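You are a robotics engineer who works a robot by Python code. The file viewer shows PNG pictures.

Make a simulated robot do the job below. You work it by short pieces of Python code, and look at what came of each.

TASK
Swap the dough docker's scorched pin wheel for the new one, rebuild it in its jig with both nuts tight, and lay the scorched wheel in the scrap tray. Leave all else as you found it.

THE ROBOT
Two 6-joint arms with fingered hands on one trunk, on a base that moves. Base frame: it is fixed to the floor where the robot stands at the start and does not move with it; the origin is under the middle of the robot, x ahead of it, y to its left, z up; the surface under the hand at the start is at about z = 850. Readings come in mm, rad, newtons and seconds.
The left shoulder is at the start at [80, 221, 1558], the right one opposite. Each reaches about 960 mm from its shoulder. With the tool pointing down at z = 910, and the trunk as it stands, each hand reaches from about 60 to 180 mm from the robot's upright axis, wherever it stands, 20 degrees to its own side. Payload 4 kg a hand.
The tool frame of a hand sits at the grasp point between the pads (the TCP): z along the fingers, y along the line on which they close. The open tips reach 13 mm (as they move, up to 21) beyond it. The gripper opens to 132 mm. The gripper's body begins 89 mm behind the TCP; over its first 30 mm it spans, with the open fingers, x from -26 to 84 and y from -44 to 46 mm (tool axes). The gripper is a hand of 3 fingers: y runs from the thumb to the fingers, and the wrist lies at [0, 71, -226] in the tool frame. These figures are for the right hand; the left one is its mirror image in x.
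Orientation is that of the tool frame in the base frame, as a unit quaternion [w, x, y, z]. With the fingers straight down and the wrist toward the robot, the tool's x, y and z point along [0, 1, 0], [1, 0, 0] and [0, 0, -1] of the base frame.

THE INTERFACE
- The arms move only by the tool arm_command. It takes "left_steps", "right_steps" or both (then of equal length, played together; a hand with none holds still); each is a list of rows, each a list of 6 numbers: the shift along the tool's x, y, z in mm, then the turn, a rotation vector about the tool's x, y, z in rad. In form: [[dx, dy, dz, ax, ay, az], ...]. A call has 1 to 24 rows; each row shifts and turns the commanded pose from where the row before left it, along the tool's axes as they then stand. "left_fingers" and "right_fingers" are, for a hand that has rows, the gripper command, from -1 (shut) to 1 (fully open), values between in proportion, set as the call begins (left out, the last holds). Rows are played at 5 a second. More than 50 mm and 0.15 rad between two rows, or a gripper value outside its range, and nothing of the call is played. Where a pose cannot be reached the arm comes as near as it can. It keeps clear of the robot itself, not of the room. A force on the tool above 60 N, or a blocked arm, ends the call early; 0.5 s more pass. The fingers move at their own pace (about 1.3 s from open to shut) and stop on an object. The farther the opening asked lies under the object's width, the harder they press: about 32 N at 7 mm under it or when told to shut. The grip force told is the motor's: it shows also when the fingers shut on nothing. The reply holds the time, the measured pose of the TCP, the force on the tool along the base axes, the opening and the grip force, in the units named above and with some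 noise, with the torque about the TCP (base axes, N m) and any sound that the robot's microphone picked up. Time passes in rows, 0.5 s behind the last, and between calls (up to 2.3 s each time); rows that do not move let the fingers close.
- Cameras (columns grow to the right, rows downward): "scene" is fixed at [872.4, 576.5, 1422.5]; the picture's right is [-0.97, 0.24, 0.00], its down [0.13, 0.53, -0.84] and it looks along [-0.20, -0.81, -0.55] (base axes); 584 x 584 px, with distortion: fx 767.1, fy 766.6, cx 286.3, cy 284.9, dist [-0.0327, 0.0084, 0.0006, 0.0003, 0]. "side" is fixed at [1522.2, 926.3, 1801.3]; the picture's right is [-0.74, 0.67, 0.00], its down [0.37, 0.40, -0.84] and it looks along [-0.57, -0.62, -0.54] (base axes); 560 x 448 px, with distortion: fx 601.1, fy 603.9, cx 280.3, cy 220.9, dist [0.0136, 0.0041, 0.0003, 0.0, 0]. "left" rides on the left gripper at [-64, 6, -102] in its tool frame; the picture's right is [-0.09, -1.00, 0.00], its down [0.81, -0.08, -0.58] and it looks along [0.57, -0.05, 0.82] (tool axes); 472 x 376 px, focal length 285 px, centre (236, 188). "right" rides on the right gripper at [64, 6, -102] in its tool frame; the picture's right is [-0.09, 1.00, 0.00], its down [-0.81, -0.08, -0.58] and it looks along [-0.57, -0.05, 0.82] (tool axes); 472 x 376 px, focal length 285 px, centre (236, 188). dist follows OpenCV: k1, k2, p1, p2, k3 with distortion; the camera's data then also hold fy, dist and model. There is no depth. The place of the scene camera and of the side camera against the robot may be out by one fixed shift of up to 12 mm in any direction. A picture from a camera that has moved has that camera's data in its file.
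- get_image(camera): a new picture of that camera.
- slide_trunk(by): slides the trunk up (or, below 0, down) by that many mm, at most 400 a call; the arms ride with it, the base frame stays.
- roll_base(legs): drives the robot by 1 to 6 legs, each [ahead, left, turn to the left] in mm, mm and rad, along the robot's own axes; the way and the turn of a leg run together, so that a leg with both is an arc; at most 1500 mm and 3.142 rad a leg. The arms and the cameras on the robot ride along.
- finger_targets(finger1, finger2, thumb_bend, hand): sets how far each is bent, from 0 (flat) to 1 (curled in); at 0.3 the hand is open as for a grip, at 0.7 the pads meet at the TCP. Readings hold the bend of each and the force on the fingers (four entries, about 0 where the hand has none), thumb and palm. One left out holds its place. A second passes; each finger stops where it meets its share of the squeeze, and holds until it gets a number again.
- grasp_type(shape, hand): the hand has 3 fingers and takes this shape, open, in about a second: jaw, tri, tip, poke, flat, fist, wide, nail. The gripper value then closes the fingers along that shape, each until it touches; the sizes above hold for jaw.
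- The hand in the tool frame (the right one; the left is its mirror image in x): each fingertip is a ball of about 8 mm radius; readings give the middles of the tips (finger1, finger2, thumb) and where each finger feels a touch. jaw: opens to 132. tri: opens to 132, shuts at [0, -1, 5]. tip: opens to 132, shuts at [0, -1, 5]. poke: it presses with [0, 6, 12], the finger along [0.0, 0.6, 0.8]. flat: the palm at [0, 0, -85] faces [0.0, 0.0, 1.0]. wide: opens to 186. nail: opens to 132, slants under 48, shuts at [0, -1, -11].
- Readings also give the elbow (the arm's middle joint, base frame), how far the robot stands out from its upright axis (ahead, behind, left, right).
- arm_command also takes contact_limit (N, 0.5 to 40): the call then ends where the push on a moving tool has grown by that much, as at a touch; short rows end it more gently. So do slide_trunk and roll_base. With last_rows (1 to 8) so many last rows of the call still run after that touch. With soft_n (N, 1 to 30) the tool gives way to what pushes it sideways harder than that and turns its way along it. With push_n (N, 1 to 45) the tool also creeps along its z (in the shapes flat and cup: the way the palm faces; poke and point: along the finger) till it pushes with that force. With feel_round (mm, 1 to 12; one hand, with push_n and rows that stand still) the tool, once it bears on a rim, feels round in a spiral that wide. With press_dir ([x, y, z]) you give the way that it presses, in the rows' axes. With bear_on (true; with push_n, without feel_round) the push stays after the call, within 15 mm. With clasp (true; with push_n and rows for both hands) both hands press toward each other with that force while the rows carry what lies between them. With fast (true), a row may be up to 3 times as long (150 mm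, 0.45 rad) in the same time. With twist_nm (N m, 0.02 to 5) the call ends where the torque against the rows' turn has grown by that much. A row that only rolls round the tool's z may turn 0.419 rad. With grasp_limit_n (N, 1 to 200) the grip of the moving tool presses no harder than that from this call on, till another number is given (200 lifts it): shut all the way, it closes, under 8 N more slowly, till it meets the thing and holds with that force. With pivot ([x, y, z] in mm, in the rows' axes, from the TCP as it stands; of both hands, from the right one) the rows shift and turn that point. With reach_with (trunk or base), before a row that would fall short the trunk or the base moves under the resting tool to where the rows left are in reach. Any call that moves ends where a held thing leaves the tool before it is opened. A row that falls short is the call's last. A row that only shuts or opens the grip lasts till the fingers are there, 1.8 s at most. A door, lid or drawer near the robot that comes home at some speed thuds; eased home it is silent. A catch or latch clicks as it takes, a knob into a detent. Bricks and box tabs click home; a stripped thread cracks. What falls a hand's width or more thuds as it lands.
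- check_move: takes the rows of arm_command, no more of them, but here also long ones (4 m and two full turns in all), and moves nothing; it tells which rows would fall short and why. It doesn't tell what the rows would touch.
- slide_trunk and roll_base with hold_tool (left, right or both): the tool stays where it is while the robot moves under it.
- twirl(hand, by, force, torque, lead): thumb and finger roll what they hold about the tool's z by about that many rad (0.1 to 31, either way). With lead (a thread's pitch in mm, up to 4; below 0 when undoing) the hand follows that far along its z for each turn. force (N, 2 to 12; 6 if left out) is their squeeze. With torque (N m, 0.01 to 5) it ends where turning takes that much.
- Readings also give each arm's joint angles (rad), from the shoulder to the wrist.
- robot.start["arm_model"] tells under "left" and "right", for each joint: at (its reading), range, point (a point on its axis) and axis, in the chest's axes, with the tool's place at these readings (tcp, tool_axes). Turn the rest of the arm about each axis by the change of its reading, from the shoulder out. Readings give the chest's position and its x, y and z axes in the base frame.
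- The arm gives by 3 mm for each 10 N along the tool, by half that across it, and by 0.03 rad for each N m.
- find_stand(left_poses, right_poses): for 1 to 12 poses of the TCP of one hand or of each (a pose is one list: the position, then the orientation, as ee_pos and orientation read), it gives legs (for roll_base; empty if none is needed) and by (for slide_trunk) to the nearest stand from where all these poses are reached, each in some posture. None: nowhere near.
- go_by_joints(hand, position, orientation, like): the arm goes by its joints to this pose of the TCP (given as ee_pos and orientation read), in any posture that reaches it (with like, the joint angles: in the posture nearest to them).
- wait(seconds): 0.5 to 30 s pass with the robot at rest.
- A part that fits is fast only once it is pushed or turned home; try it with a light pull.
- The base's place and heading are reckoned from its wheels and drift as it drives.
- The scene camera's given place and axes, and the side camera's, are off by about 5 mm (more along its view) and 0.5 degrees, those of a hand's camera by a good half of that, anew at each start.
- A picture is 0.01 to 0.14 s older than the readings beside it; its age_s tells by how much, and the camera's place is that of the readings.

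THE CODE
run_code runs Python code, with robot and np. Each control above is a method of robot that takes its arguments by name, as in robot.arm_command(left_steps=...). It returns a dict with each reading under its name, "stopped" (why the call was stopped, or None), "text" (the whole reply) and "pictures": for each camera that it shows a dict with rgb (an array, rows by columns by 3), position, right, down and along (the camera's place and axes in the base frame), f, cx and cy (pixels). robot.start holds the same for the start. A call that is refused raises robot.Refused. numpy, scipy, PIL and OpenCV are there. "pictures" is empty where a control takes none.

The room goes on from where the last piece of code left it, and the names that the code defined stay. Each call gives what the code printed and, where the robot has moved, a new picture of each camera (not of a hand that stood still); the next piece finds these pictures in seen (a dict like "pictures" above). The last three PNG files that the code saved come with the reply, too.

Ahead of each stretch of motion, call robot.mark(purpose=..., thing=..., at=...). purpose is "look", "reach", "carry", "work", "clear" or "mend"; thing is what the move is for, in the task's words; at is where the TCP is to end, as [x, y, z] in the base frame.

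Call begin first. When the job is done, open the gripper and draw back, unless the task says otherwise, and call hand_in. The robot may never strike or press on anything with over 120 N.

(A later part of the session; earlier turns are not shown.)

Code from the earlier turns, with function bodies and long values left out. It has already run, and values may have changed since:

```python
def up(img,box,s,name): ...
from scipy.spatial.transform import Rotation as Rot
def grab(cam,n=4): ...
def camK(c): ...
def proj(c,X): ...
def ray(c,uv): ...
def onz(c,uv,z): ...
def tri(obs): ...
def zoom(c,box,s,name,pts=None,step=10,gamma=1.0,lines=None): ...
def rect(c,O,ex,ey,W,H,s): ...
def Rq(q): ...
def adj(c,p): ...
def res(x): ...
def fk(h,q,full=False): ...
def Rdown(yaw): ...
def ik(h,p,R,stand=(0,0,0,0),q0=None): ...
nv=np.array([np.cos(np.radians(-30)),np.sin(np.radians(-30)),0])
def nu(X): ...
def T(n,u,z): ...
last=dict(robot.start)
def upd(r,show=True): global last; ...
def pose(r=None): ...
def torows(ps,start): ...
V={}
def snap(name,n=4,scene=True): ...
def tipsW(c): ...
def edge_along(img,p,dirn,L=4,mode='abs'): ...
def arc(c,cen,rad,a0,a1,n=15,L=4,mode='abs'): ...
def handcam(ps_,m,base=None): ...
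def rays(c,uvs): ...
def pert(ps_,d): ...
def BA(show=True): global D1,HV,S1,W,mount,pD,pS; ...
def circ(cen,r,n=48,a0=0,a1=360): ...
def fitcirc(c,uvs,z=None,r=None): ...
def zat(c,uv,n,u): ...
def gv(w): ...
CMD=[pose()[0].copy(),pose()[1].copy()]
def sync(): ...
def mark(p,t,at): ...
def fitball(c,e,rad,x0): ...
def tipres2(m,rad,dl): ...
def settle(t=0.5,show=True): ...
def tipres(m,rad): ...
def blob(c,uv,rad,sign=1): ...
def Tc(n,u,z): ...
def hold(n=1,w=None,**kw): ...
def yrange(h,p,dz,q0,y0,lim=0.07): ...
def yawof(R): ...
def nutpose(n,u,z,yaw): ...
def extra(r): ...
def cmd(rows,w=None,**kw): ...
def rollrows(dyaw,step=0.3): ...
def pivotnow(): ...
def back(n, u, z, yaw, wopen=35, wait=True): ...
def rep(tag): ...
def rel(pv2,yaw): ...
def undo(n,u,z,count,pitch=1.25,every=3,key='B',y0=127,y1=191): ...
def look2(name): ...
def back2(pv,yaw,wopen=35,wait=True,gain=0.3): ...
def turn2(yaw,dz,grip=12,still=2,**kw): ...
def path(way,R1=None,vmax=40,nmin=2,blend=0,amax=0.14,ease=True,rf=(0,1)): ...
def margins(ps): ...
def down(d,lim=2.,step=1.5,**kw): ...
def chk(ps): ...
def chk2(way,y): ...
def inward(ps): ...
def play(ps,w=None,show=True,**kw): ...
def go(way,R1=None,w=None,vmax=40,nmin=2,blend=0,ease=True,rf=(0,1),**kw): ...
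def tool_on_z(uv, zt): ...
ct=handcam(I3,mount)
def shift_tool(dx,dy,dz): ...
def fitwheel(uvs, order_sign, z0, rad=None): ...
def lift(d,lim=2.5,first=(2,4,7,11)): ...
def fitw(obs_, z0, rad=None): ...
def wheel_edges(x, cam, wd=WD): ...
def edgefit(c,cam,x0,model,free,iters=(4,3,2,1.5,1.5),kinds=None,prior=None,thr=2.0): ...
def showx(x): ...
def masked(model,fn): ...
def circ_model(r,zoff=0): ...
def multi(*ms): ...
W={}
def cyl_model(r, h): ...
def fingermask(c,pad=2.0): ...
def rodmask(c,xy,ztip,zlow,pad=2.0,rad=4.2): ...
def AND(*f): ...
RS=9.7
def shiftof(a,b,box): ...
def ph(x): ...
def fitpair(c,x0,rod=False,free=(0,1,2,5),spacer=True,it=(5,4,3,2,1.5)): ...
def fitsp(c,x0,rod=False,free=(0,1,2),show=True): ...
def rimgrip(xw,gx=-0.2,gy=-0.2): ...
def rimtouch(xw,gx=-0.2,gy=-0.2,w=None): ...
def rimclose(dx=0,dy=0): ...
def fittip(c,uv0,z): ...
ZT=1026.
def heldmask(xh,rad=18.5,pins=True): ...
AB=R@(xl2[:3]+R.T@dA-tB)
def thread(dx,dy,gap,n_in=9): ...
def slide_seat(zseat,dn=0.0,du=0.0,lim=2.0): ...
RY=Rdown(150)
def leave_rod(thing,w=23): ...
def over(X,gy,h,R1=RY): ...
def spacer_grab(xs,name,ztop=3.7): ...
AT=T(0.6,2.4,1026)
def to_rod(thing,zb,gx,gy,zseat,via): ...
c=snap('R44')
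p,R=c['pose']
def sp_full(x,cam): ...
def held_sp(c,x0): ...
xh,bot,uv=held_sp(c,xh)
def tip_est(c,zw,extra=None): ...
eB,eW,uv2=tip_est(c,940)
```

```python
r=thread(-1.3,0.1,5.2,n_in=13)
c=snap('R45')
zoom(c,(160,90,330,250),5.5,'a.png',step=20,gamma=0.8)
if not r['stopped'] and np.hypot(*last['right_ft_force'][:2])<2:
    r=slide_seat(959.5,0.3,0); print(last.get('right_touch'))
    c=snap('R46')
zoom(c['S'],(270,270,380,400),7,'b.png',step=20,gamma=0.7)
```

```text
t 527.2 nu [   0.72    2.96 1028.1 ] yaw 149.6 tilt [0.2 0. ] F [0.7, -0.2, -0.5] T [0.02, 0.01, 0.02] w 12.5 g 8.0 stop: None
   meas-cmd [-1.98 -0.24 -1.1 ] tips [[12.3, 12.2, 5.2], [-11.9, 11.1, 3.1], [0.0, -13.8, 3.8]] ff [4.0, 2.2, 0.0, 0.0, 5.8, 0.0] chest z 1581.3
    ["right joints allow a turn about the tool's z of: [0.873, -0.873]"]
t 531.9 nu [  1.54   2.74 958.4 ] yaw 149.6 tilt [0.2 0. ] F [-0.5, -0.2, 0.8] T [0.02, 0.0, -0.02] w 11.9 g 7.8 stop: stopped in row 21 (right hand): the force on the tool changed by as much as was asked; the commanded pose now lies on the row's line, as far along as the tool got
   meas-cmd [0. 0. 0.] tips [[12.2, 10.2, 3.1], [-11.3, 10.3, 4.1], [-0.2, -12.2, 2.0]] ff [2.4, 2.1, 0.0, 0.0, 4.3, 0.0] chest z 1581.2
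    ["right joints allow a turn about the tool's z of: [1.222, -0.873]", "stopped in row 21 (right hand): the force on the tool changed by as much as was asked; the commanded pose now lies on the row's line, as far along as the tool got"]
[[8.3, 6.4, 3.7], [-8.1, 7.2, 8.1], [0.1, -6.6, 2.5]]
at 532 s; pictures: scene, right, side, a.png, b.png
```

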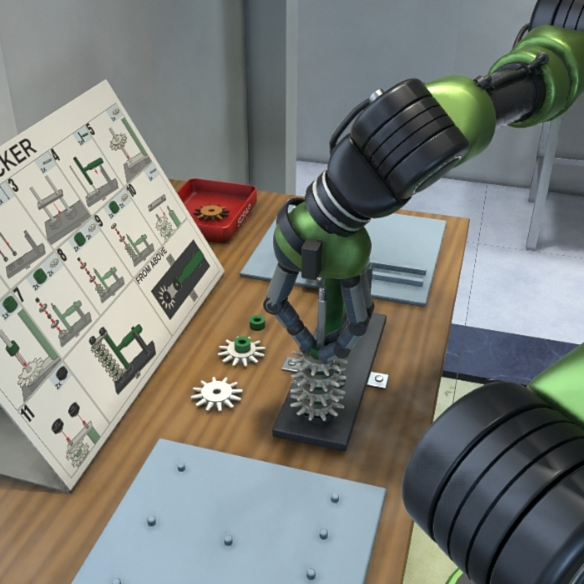

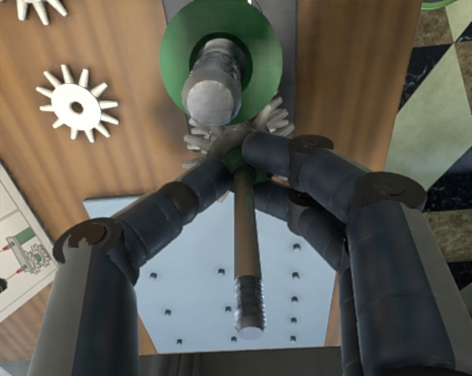

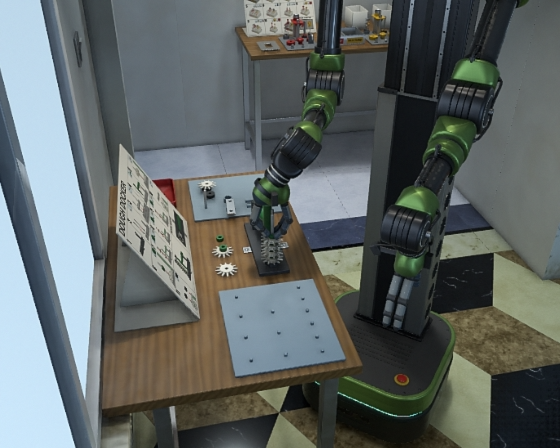

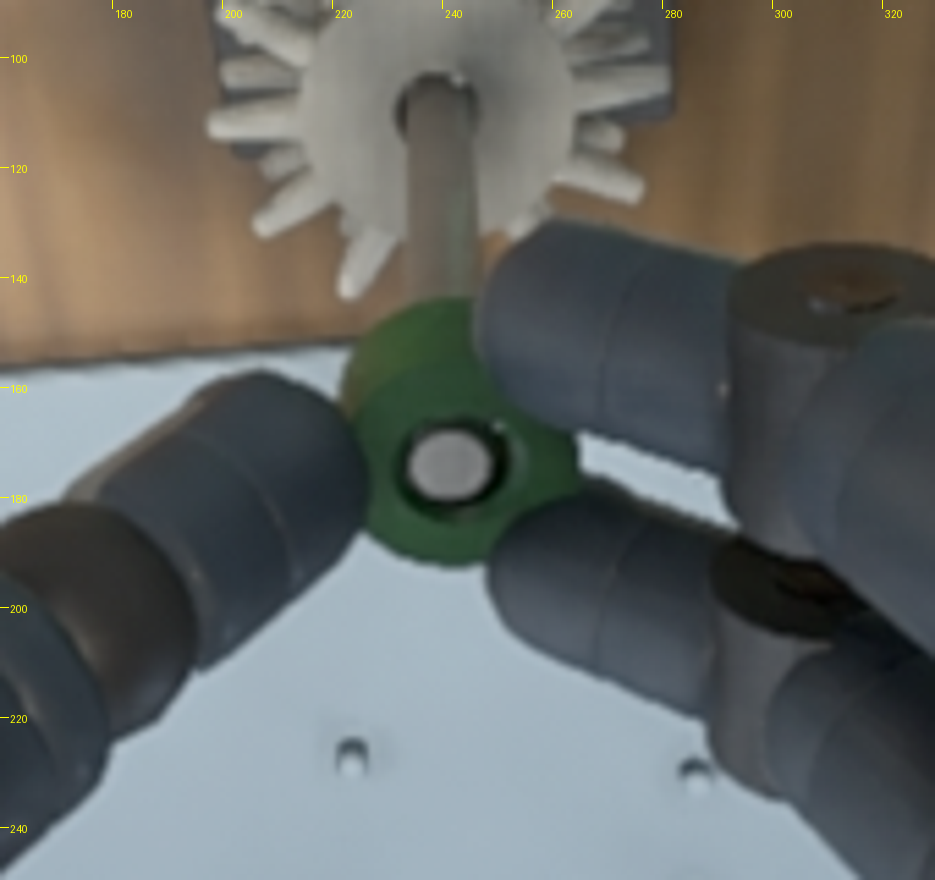

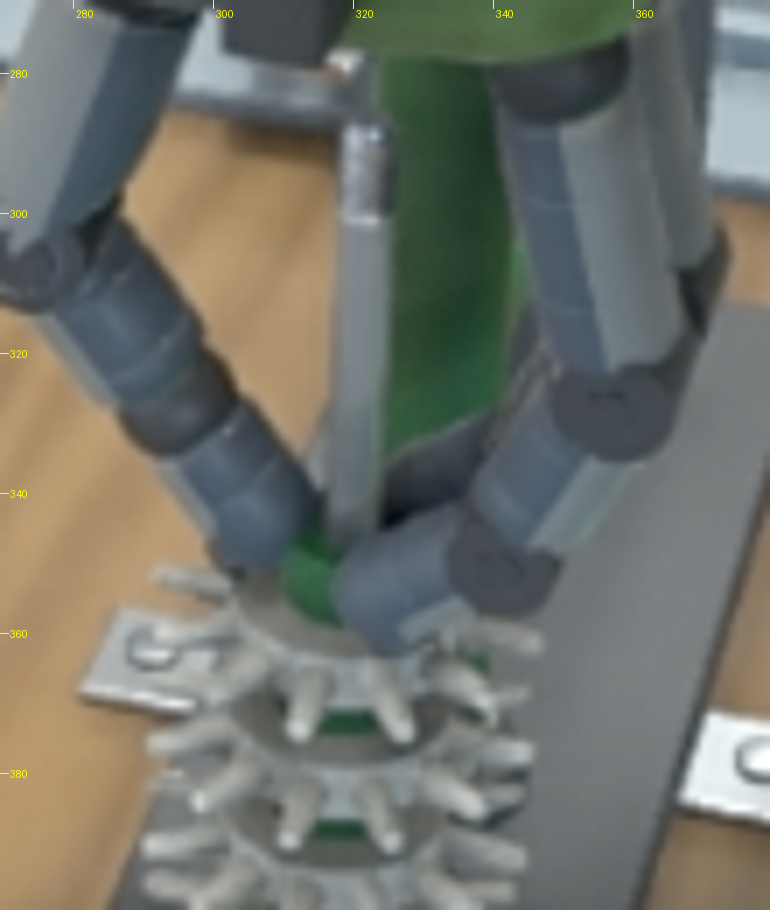

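```python
way=leave_rod('spacer',w=24)
R1=Rdown(148.5); tgt=over(T(118.2,-5,855.5),-0.2,37,R1)
mark('reach','third pin wheel',tgt-[0,0,20])
r=go(way+[T(22,1,1062),T(75,-3,1050),T(114,-5,975),tgt],R1,vmax=40,blend=14)
c=snap('R47'); p,R=c['pose']
xw,_,uv=fitpair(c,[0,0,37,0,0,0],spacer=False)
zoom(c,(160,70,330,230),5.5,'a.png',step=20,gamma=0.8,pts=uv)
zoom(c['S'],(270,270,380,430),6,'c.png',step=20,gamma=0.7)
def wheel_grab(xw,name):
    rimtouch(xw,w=22)
    c=snap(name); xw,_,uv=fitpair(c,[0,0,16.5,0,0,xw[5]],spacer=False)
    if abs(xw[0])>2.5 or abs(xw[1])>2: raise RuntimeError('off')
    rimclose(0.5*(xw[0]+0.2),0.5*(xw[1]+0.2))
    c=snap(name+'g'); xw,_,uv=fitpair(c,xw,spacer=False)
    zoom(c,(160,90,330,250),5.5,'b.png',step=20,gamma=0.8,pts=uv)
    return xw
if abs(ph(xw))<3 and np.hypot(*xw[:2])<4: xw=wheel_grab(xw,'R48')
```

```text
["right joints allow a turn about the tool's z of: [1.222, -0.873]"]
t 536.4 nu [120.01  -4.27 894.1 ] yaw 148.7 tilt [-0.3 -0.2] F [-0.3, -0.6, 0.3] T [0.0, 0.0, -0.05] w 24.5 g 0.0 stop: None
   meas-cmd [2.01 0.73 1.6 ] tips [[11.4, 19.5, 5.1], [-11.7, 20.9, 5.0], [-0.1, -21.1, 3.9]] ff [0.0, 0.0, 0.0, 0.0, 0.0, 0.0] chest z 1581.7
    ["right joints allow a turn about the tool's z of: [1.571, -0.698]"]
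wheel (array([ 0.69,  0.87, 38.22]), array([0., 0.]), np.float64(0.6)) 0.14 133 [118.94  -5.1  855.88]
t 538.8 nu [117.39  -6.13 871.8 ] yaw 148.7 tilt [-0.1 -0.2] F [-0.3, -0.4, -0.6] T [0.02, -0.04, -0.03] w 20.7 g 0.1 stop: stopped in row 9 (right hand): the force on the tool changed by as much as was asked; the commanded pose now lies on the row's line, as far along as the tool got
   meas-cmd [0. 0. 0.] tips [[12.1, 19.1, 5.8], [-12.1, 19.8, 6.1], [-0.5, -20.1, 3.6]] ff [0.0, 0.1, 0.0, 0.0, 0.2, 0.0] chest z 1581.7
    ["right joints allow a turn about the tool's z of: [1.222, -0.698]", "stopped in row 9 (right hand): the force on the tool changed by as much as was asked; the commanded pose now lies on the row's line, as far along as the tool got"]
wheel (array([-0.23, -0.68, 16.27]), array([0., 0.]), np.float64(0.7)) 0.12 96 [118.05  -5.97 855.53]
t 539.8 nu [117.23  -5.64 872.2 ] yaw 148.7 tilt [-0.1 -0.2] F [-0.6, -0.9, 3.5] T [0.03, 0.04, 0.01] w 12.7 g 6.3 stop: None
   meas-cmd [-0.4   0.47  1.  ] tips [[11.5, 14.2, 6.0], [-12.1, 15.2, 6.6], [-0.2, -16.8, 4.6]] ff [4.6, 4.8, 0.0, 0.0, 7.1, 0.0] chest z 1582.6
    ["right joints allow a turn about the tool's z of: [1.222, -0.698]"]
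[[6.7, 12.9, 15.3], [-8.0, 13.8, 14.6], [-0.4, -18.3, 15.1]]
wheel (array([-0.3 , -0.88, 17.08]), array([0., 0.]), np.float64(0.8)) 0.16 78 [118.08  -5.42 855.12]
at 540 s; pictures: scene, right, side, a.png, c.png, b.png
```

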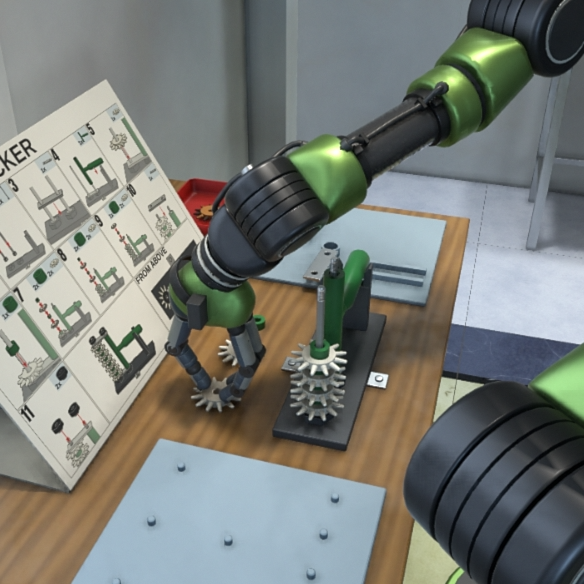

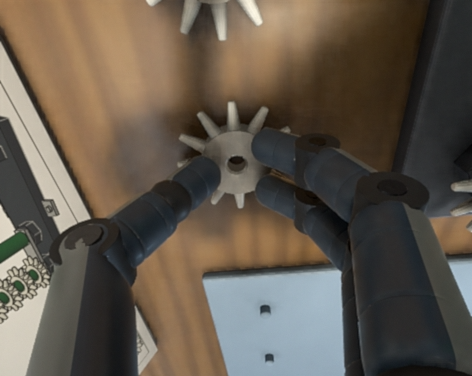

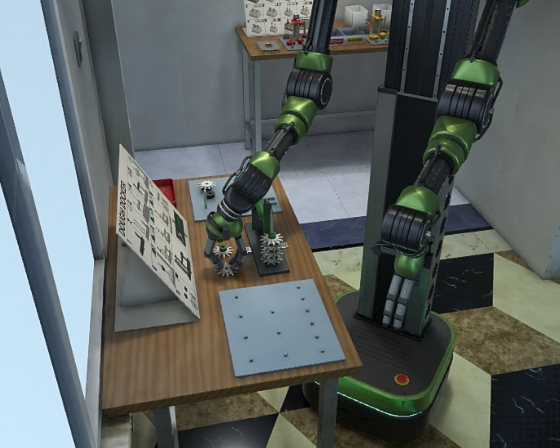

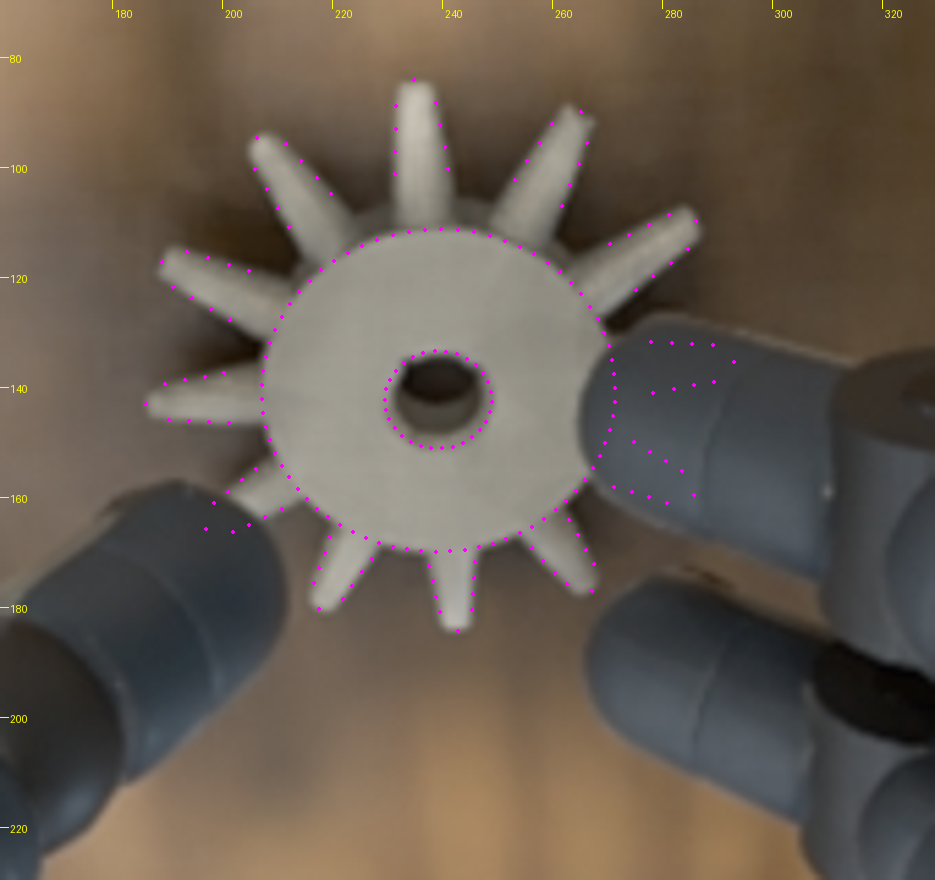

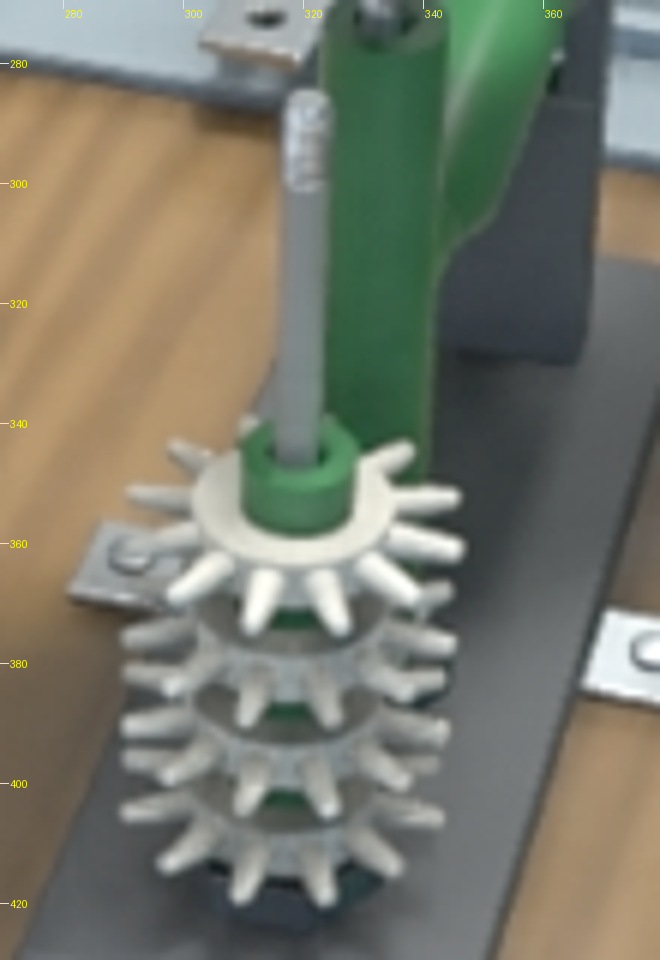

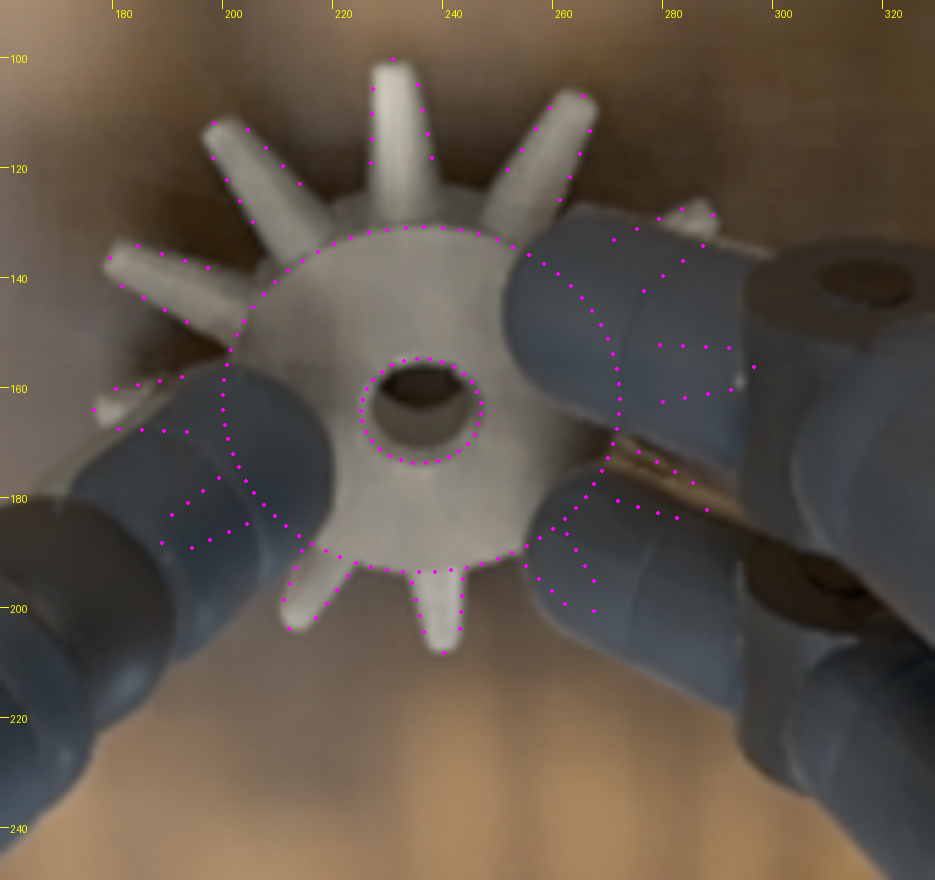

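```python
mark('carry','third pin wheel',T(1,2.4,978))
r=play([(CMD[0]+[0,0,z],CMD[1]) for z in (2,5,10)])
assert last['right_width']>10 and last['right_finger forces'][4]>3
r=to_rod('third pin wheel',21.3,-0.3,-0.6,978,[T(112,-4,980),T(75,0,1054)])
def wheel_align(name,xw,zw):
    c=snap(name)
    xw,_,uv=fitpair(c,xw,spacer=False,free=(0,1,3,4,5))
    eB,eW,uv2=tip_est(c,zw,heldmask(xw))
    zoom(c,(170,0,310,210),4.6,'a.png',step=20,gamma=0.7,pts=np.r_[uv[72:102],uv2])
    zoom(c['S'],(280,240,370,330),10,'b.png',step=10,gamma=0.7)
    return c,xw,eB,eW
xw[2]=17.3
c,xw,eB,eW=wheel_align('R49',xw,940)
```

```text
t 540.9 nu [116.52  -5.01 881.2 ] yaw 148.7 tilt [-0.1 -0.2] F [0.0, 0.7, 0.2] T [0.01, 0.01, 0.02] w 12.9 g 6.4 stop: None
   meas-cmd [-1.11  1.1   0.  ] tips [[11.5, 14.2, 6.0], [-12.1, 15.2, 6.6], [-0.2, -16.8, 4.6]] ff [3.9, 3.8, 0.0, 0.0, 7.0, 0.0] chest z 1581.3
    ["right joints allow a turn about the tool's z of: [1.396, -0.698]"]
t 543.6 nu [   1.83    1.63 1053.9 ] yaw 150.1 tilt [ 0.3 -0.2] F [0.2, 0.8, 0.2] T [0.05, -0.01, 0.0] w 12.9 g 5.8 stop: None
   meas-cmd [ 1.83 -0.47  1.1 ] tips [[11.5, 14.2, 6.0], [-12.1, 15.2, 6.6], [-0.1, -16.9, 4.3]] ff [3.5, 3.6, 0.0, 0.1, 6.5, 0.0] chest z 1582.7
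    ["right joints allow a turn about the tool's z of: [0.698, -0.873]"]
wheel (array([-0.61, -0.65, 17.3 ]), array([ 0. , -0.1]), np.float64(0.9)) 0.16 75 [   2.57    2.19 1036.6 ]
from B [-1.43  0.3  27.73] 0.11  stack wheel [ -0.97   0.62 113.89] 0.16 50
at 544 s; pictures: scene, right, side, a.png, b.png
```

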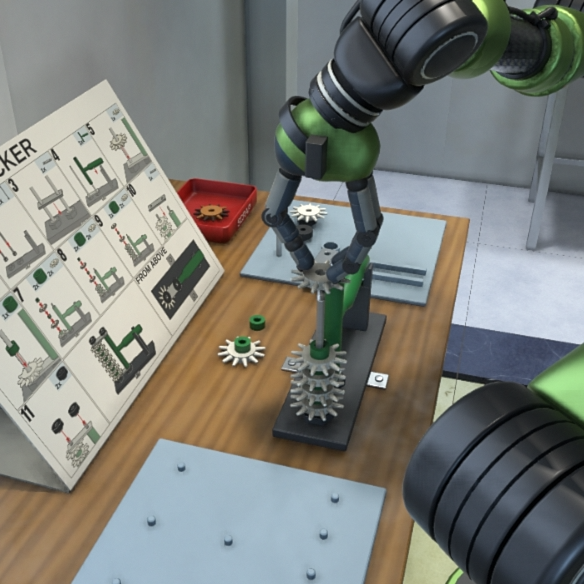

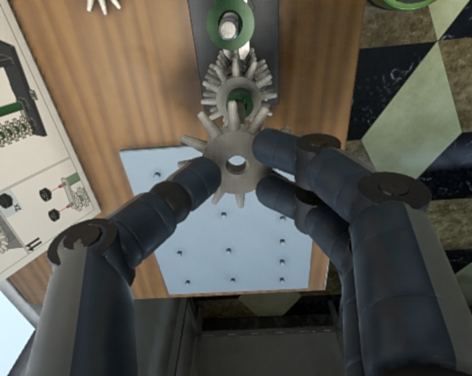

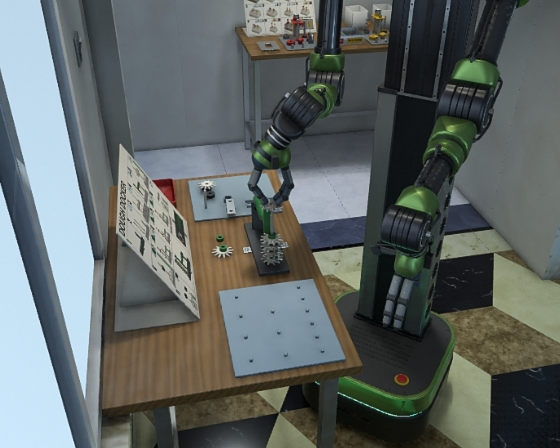

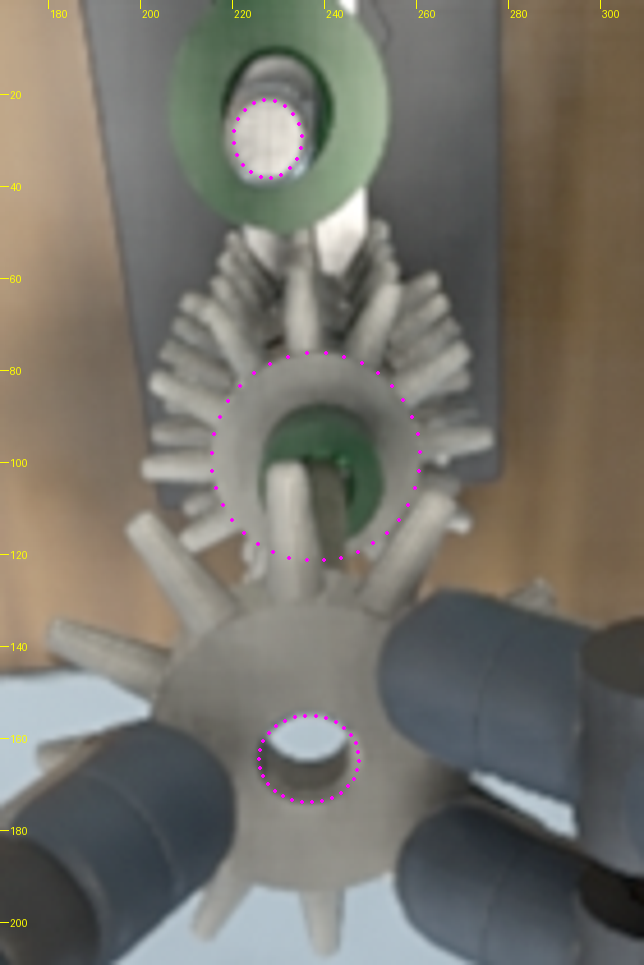

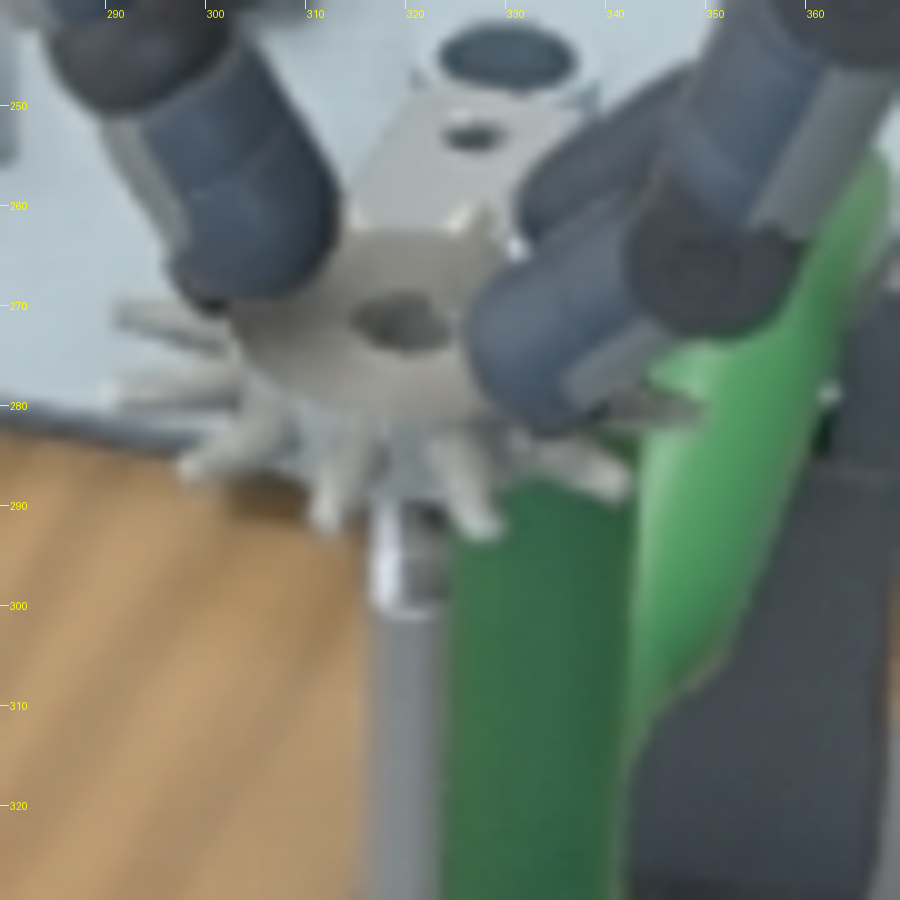

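```python
r=thread(-0.5,1.25,6.5,n_in=9)
c=snap('R50')
zoom(c,(160,90,330,250),5.5,'a.png',step=20,gamma=0.8)
if not r['stopped'] and np.hypot(*last['right_ft_force'][:2])<2 and last['right_width']>10:
    r=slide_seat(977.6,0.3,0); print(last.get('right_touch'))
    c=snap('R51')
zoom(c['S'],(270,270,380,400),7,'b.png',step=20,gamma=0.7)
```

```text
t 546.4 nu [  -1.42    2.07 1037.9 ] yaw 150.1 tilt [ 0.2 -0.1] F [-0.6, -0.8, -0.8] T [0.01, 0.03, 0.02] w 12.9 g 6.2 stop: None
   meas-cmd [-0.17 -0.53  0.1 ] tips [[11.5, 14.2, 6.0], [-12.1, 15.2, 6.6], [-0.1, -16.9, 4.3]] ff [3.6, 3.6, 0.0, 0.0, 6.6, 0.0] chest z 1582.7
    ["right joints allow a turn about the tool's z of: [0.698, -0.873]"]
t 550.7 nu [ -1.75   3.84 977.4 ] yaw 150.1 tilt [ 0.2 -0.1] F [-0.1, 0.0, 0.3] T [-0.02, 0.02, -0.01] w 13.0 g 5.5 stop: stopped in row 19 (right hand): the force on the tool changed by as much as was asked; the commanded pose now lies on the row's line, as far along as the tool got
   meas-cmd [0. 0. 0.] tips [[11.5, 14.2, 6.0], [-12.1, 15.2, 6.6], [0.3, -17.2, 4.1]] ff [3.5, 3.7, 0.0, 0.0, 6.6, 0.0] chest z 1582.6
    ["right joints allow a turn about the tool's z of: [1.047, -0.873]", "stopped in row 19 (right hand): the force on the tool changed by as much as was asked; the commanded pose now lies on the row's line, as far along as the tool got"]
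[[7.1, 13.8, 14.9], [-6.6, 14.1, 15.6], [0.2, -18.0, 13.9]]
at 551 s; pictures: scene, right, side, a.png, b.png
```

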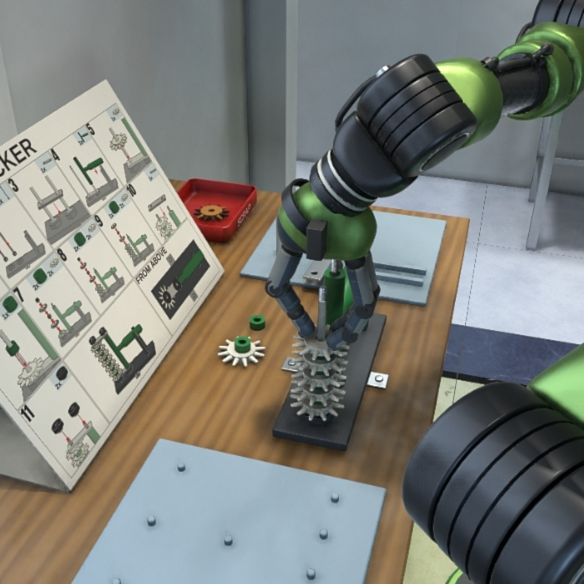

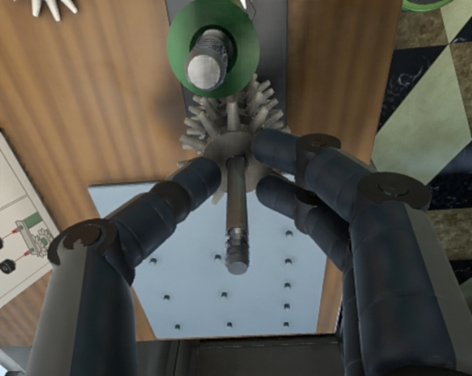

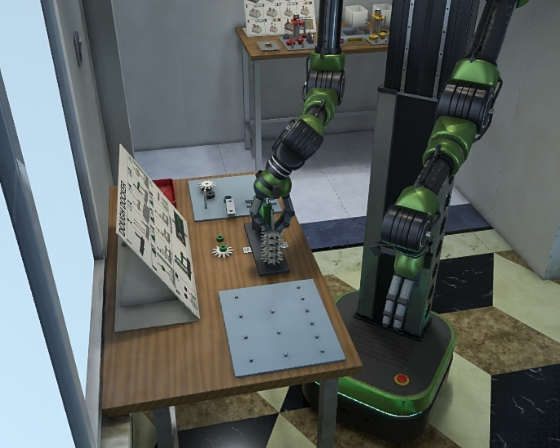

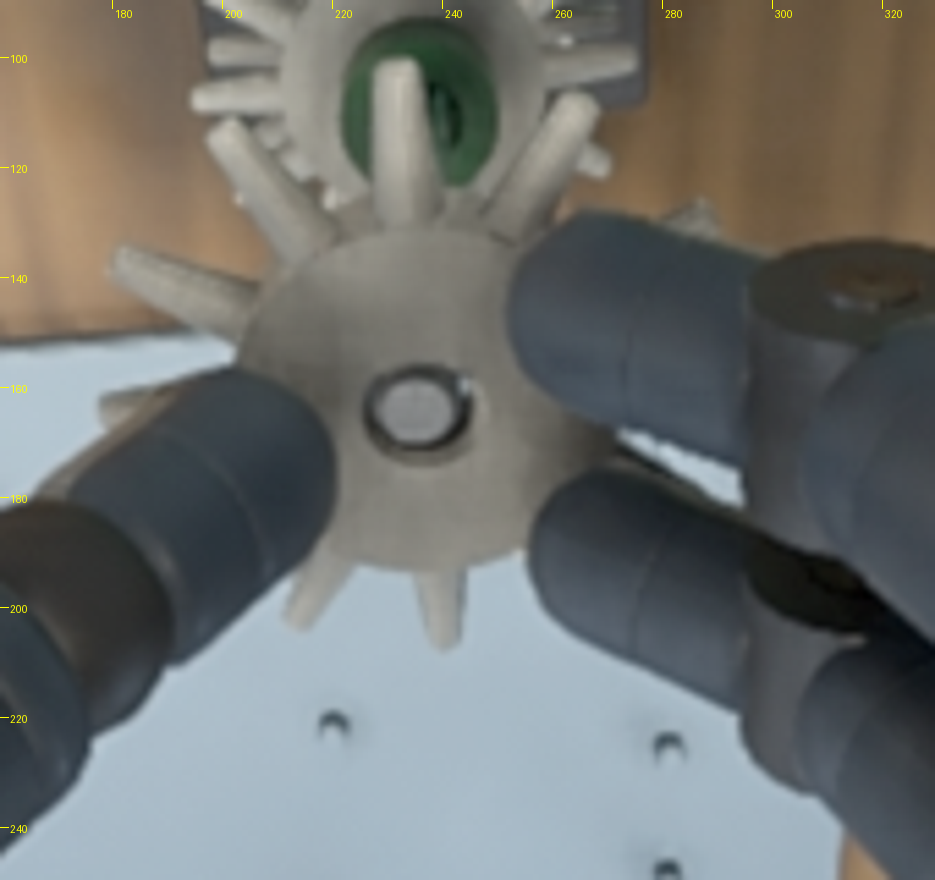

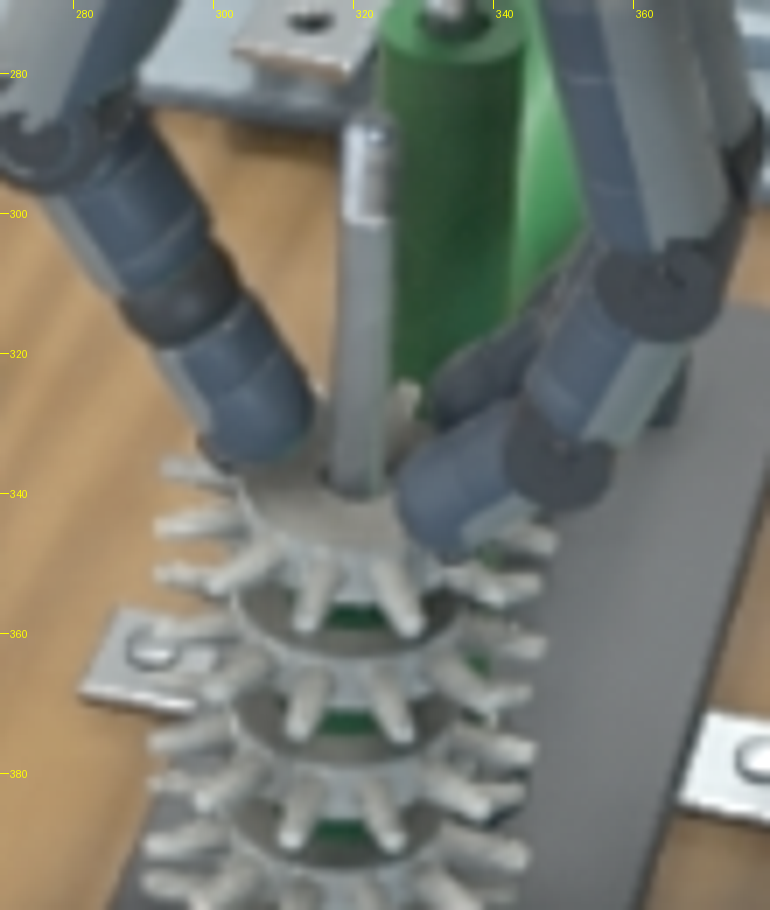

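```python
way=leave_rod('third pin wheel',w=24)
tgt=over(T(115.2,-87.2,871.3),2.3,23)
mark('reach','spacer',tgt-[0,0,19])
r=go(way+[T(20,-8,1062),T(72,-50,1052),T(113,-84,975),tgt],RY,vmax=40,blend=14)
c=snap('R52'); p,R=c['pose']
xw,xs,uv=fitpair(c,[*(R.T@(W['W2'][0]-p)),0,0,0.0])
xs2,uv2=fitsp(c,xs)
zoom(c,(160,70,330,230),5.5,'c.png',step=20,gamma=0.8,pts=np.r_[uv,uv2])
W['W2']=(p+R@xw[:3],yawof(R)-ph(xw))
xm=0.5*(xs[:3]+xs2[:3])
if np.hypot(xm[0],xm[1]-2.3)<4: c=spacer_grab(xm,'R53',ztop=3.5)
```

```text
["right joints allow a turn about the tool's z of: [1.047, -0.873]"]
t 555.3 nu [117.52 -87.34 893.1 ] yaw 150.3 tilt [-0.1  0.3] F [0.2, 0.3, 0.3] T [0.0, -0.04, 0.02] w 24.1 g 0.0 stop: None
   meas-cmd [ 0.02 -0.14 -1.2 ] tips [[11.6, 21.3, 5.1], [-11.7, 20.0, 5.1], [-0.4, -21.7, 2.8]] ff [0.1, 0.0, 0.1, 0.0, 0.1, 0.0] chest z 1582.7
    ["right joints allow a turn about the tool's z of: [5.411, -0.524]"]
wheel (array([-1.11, -0.01, 38.12]), array([0., 0.]), np.float64(0.9)) 0.17 137 [117.46 -86.02 854.98]
spacer [-0.77  1.41 22.12] 0.16 60 [116.07 -86.46 870.98]
spacer [-0.88  1.4  22.37] [0. 0.] 0.16 60 [116.08 -86.34 870.74]
t 556.7 nu [119.57 -87.31 874.9 ] yaw 150.3 tilt [-0.1  0.3] F [0.7, 0.0, 0.3] T [0.0, 0.01, 0.03] w 22.4 g 0.0 stop: None
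   meas-cmd [ 1.18 -0.64 -1.25] tips [[12.3, 19.3, 5.4], [-12.1, 19.0, 5.4], [-0.4, -19.9, 4.1]] ff [0.0, 0.1, 0.0, 0.0, 0.1, 0.0] chest z 1582.7
    ["right joints allow a turn about the tool's z of: [5.411, -0.524]"]
spacer [1.06 2.75 4.1 ] [0. 0.] 0.14 55 [116.82 -88.36 870.8 ]
spacer [0.57 2.71 5.05] [0. 0.] 0.14 55 [116.86 -87.87 869.85]
spacer [0.82 2.73 4.57] [0. 0.] 0.14 55 [116.84 -88.12 870.33]
t 558.0 nu [118.31 -86.31 874.4 ] yaw 150.3 tilt [-0.1  0.3] F [0.1, -0.2, -0.1] T [-0.01, 0.0, 0.01] w 12.7 g 7.3 stop: None
   meas-cmd [ 0.13  1.15 -0.68] tips [[12.1, 11.2, 5.1], [-11.7, 13.9, 4.9], [-0.4, -13.9, 3.2]] ff [3.4, 2.2, 0.0, 0.0, 5.3, 0.0] chest z 1582.7
    ["right joints allow a turn about the tool's z of: [5.585, -0.524]"]
[[7.2, 7.0, 4.9], [-5.8, 9.7, 4.1], [-0.9, -7.3, 3.8]]
at 558 s; pictures: scene, right, side, c.png, a.png, b.png
```

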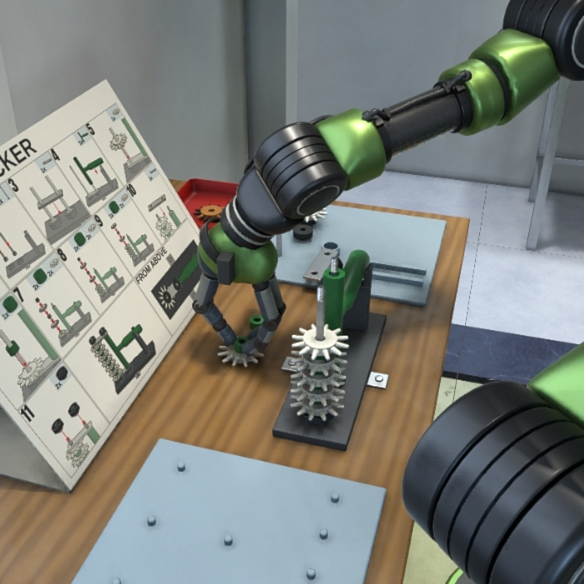

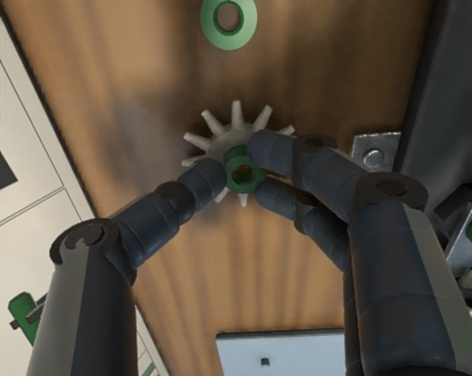

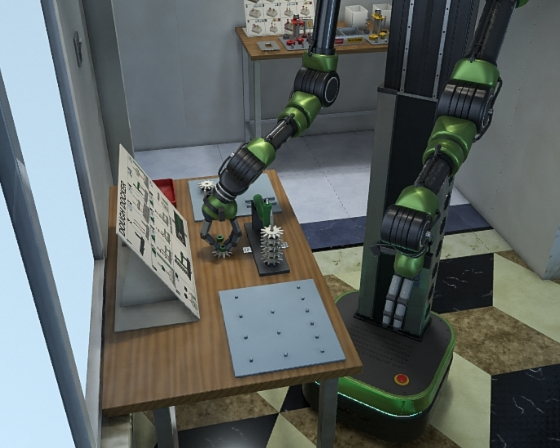

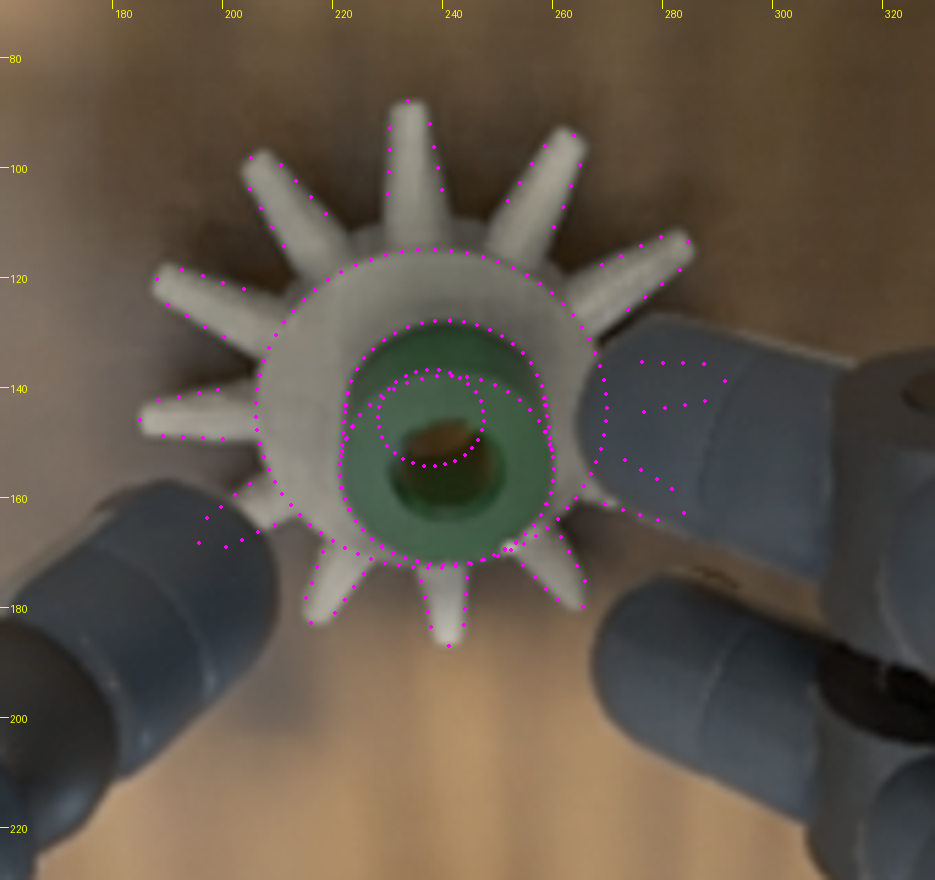

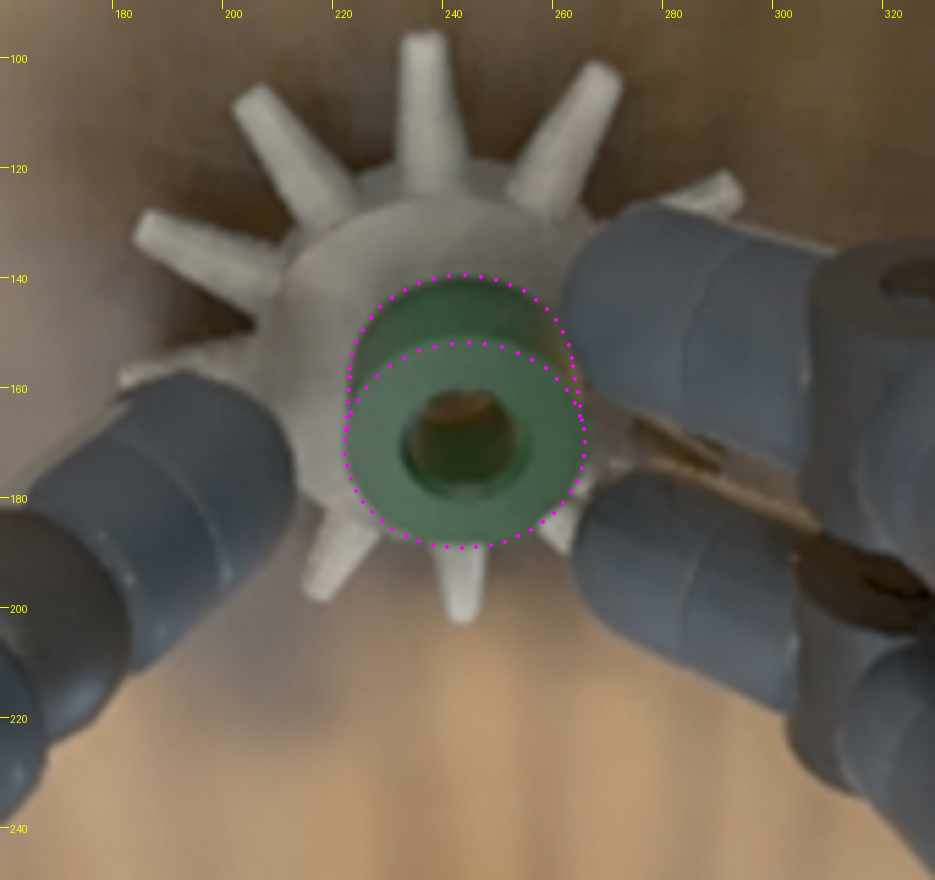

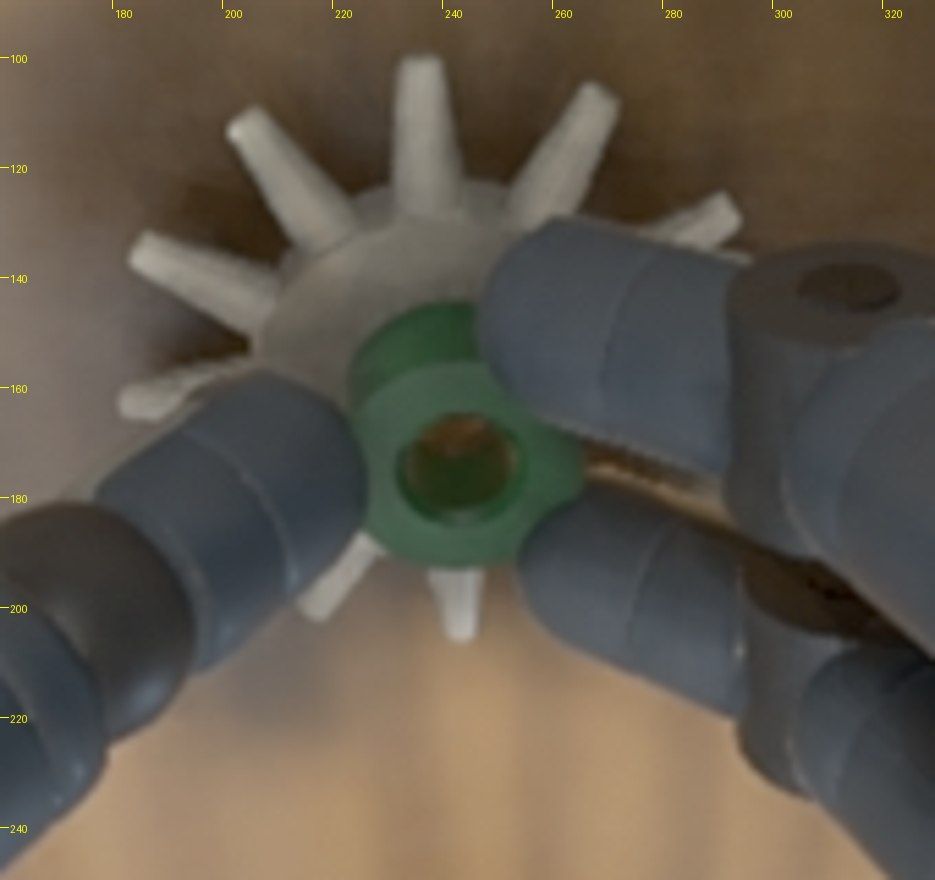

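```python
r=to_rod('spacer',15.7,-0.7,2.0,979,[T(113,-82,975),T(70,-42,1050)])
def sp_align(name,zw):
    c=snap(name); p,R=c['pose']
    xh,bot,uv=held_sp(c,[-0.6,2.2,3.7,0,0,0])
    eB,eW,uv2=tip_est(c,zw)
    # rod shaft just under the thread
    im=c['rgb'].astype(float)
    zoom(c,(170,0,310,210),4.6,'a.png',step=20,gamma=0.7,pts=np.r_[uv,uv2,proj(ct,np.array([[eB[0],eB[1]+s*4,p[2]-z] for s in(-1,1) for z in (975,990,1000,1008)]))])
    zoom(c['S'],(280,240,370,330),10,'b.png',step=10,gamma=0.7)
    return c,bot,eB,eW
c,bot,eB,eW=sp_align('R54',960)
```

```text
t 561.0 nu [   3.31    0.87 1047.2 ] yaw 150.1 tilt [0.  0.3] F [-0.3, 1.5, 0.3] T [-0.02, -0.01, 0.0] w 12.9 g 8.2 stop: None
   meas-cmd [ 0.71 -0.83  0.  ] tips [[12.1, 11.2, 5.1], [-12.6, 13.4, 4.7], [-0.4, -13.9, 3.2]] ff [3.7, 2.6, 0.0, 0.0, 5.5, 0.0] chest z 1582.7
    ["right joints allow a turn about the tool's z of: [0.698, -0.873]"]
held spacer [-0.69  1.91  3.7 ] [ 0.3 -0.5] 0.15 72 bottom [-0.79  1.85 15.7 ]
from B [-1.46  2.15 21.45] 0.11  stack wheel [-1.21  3.02 87.21] 0.1 53
at 561 s; pictures: scene, right, side, a.png, b.png
```

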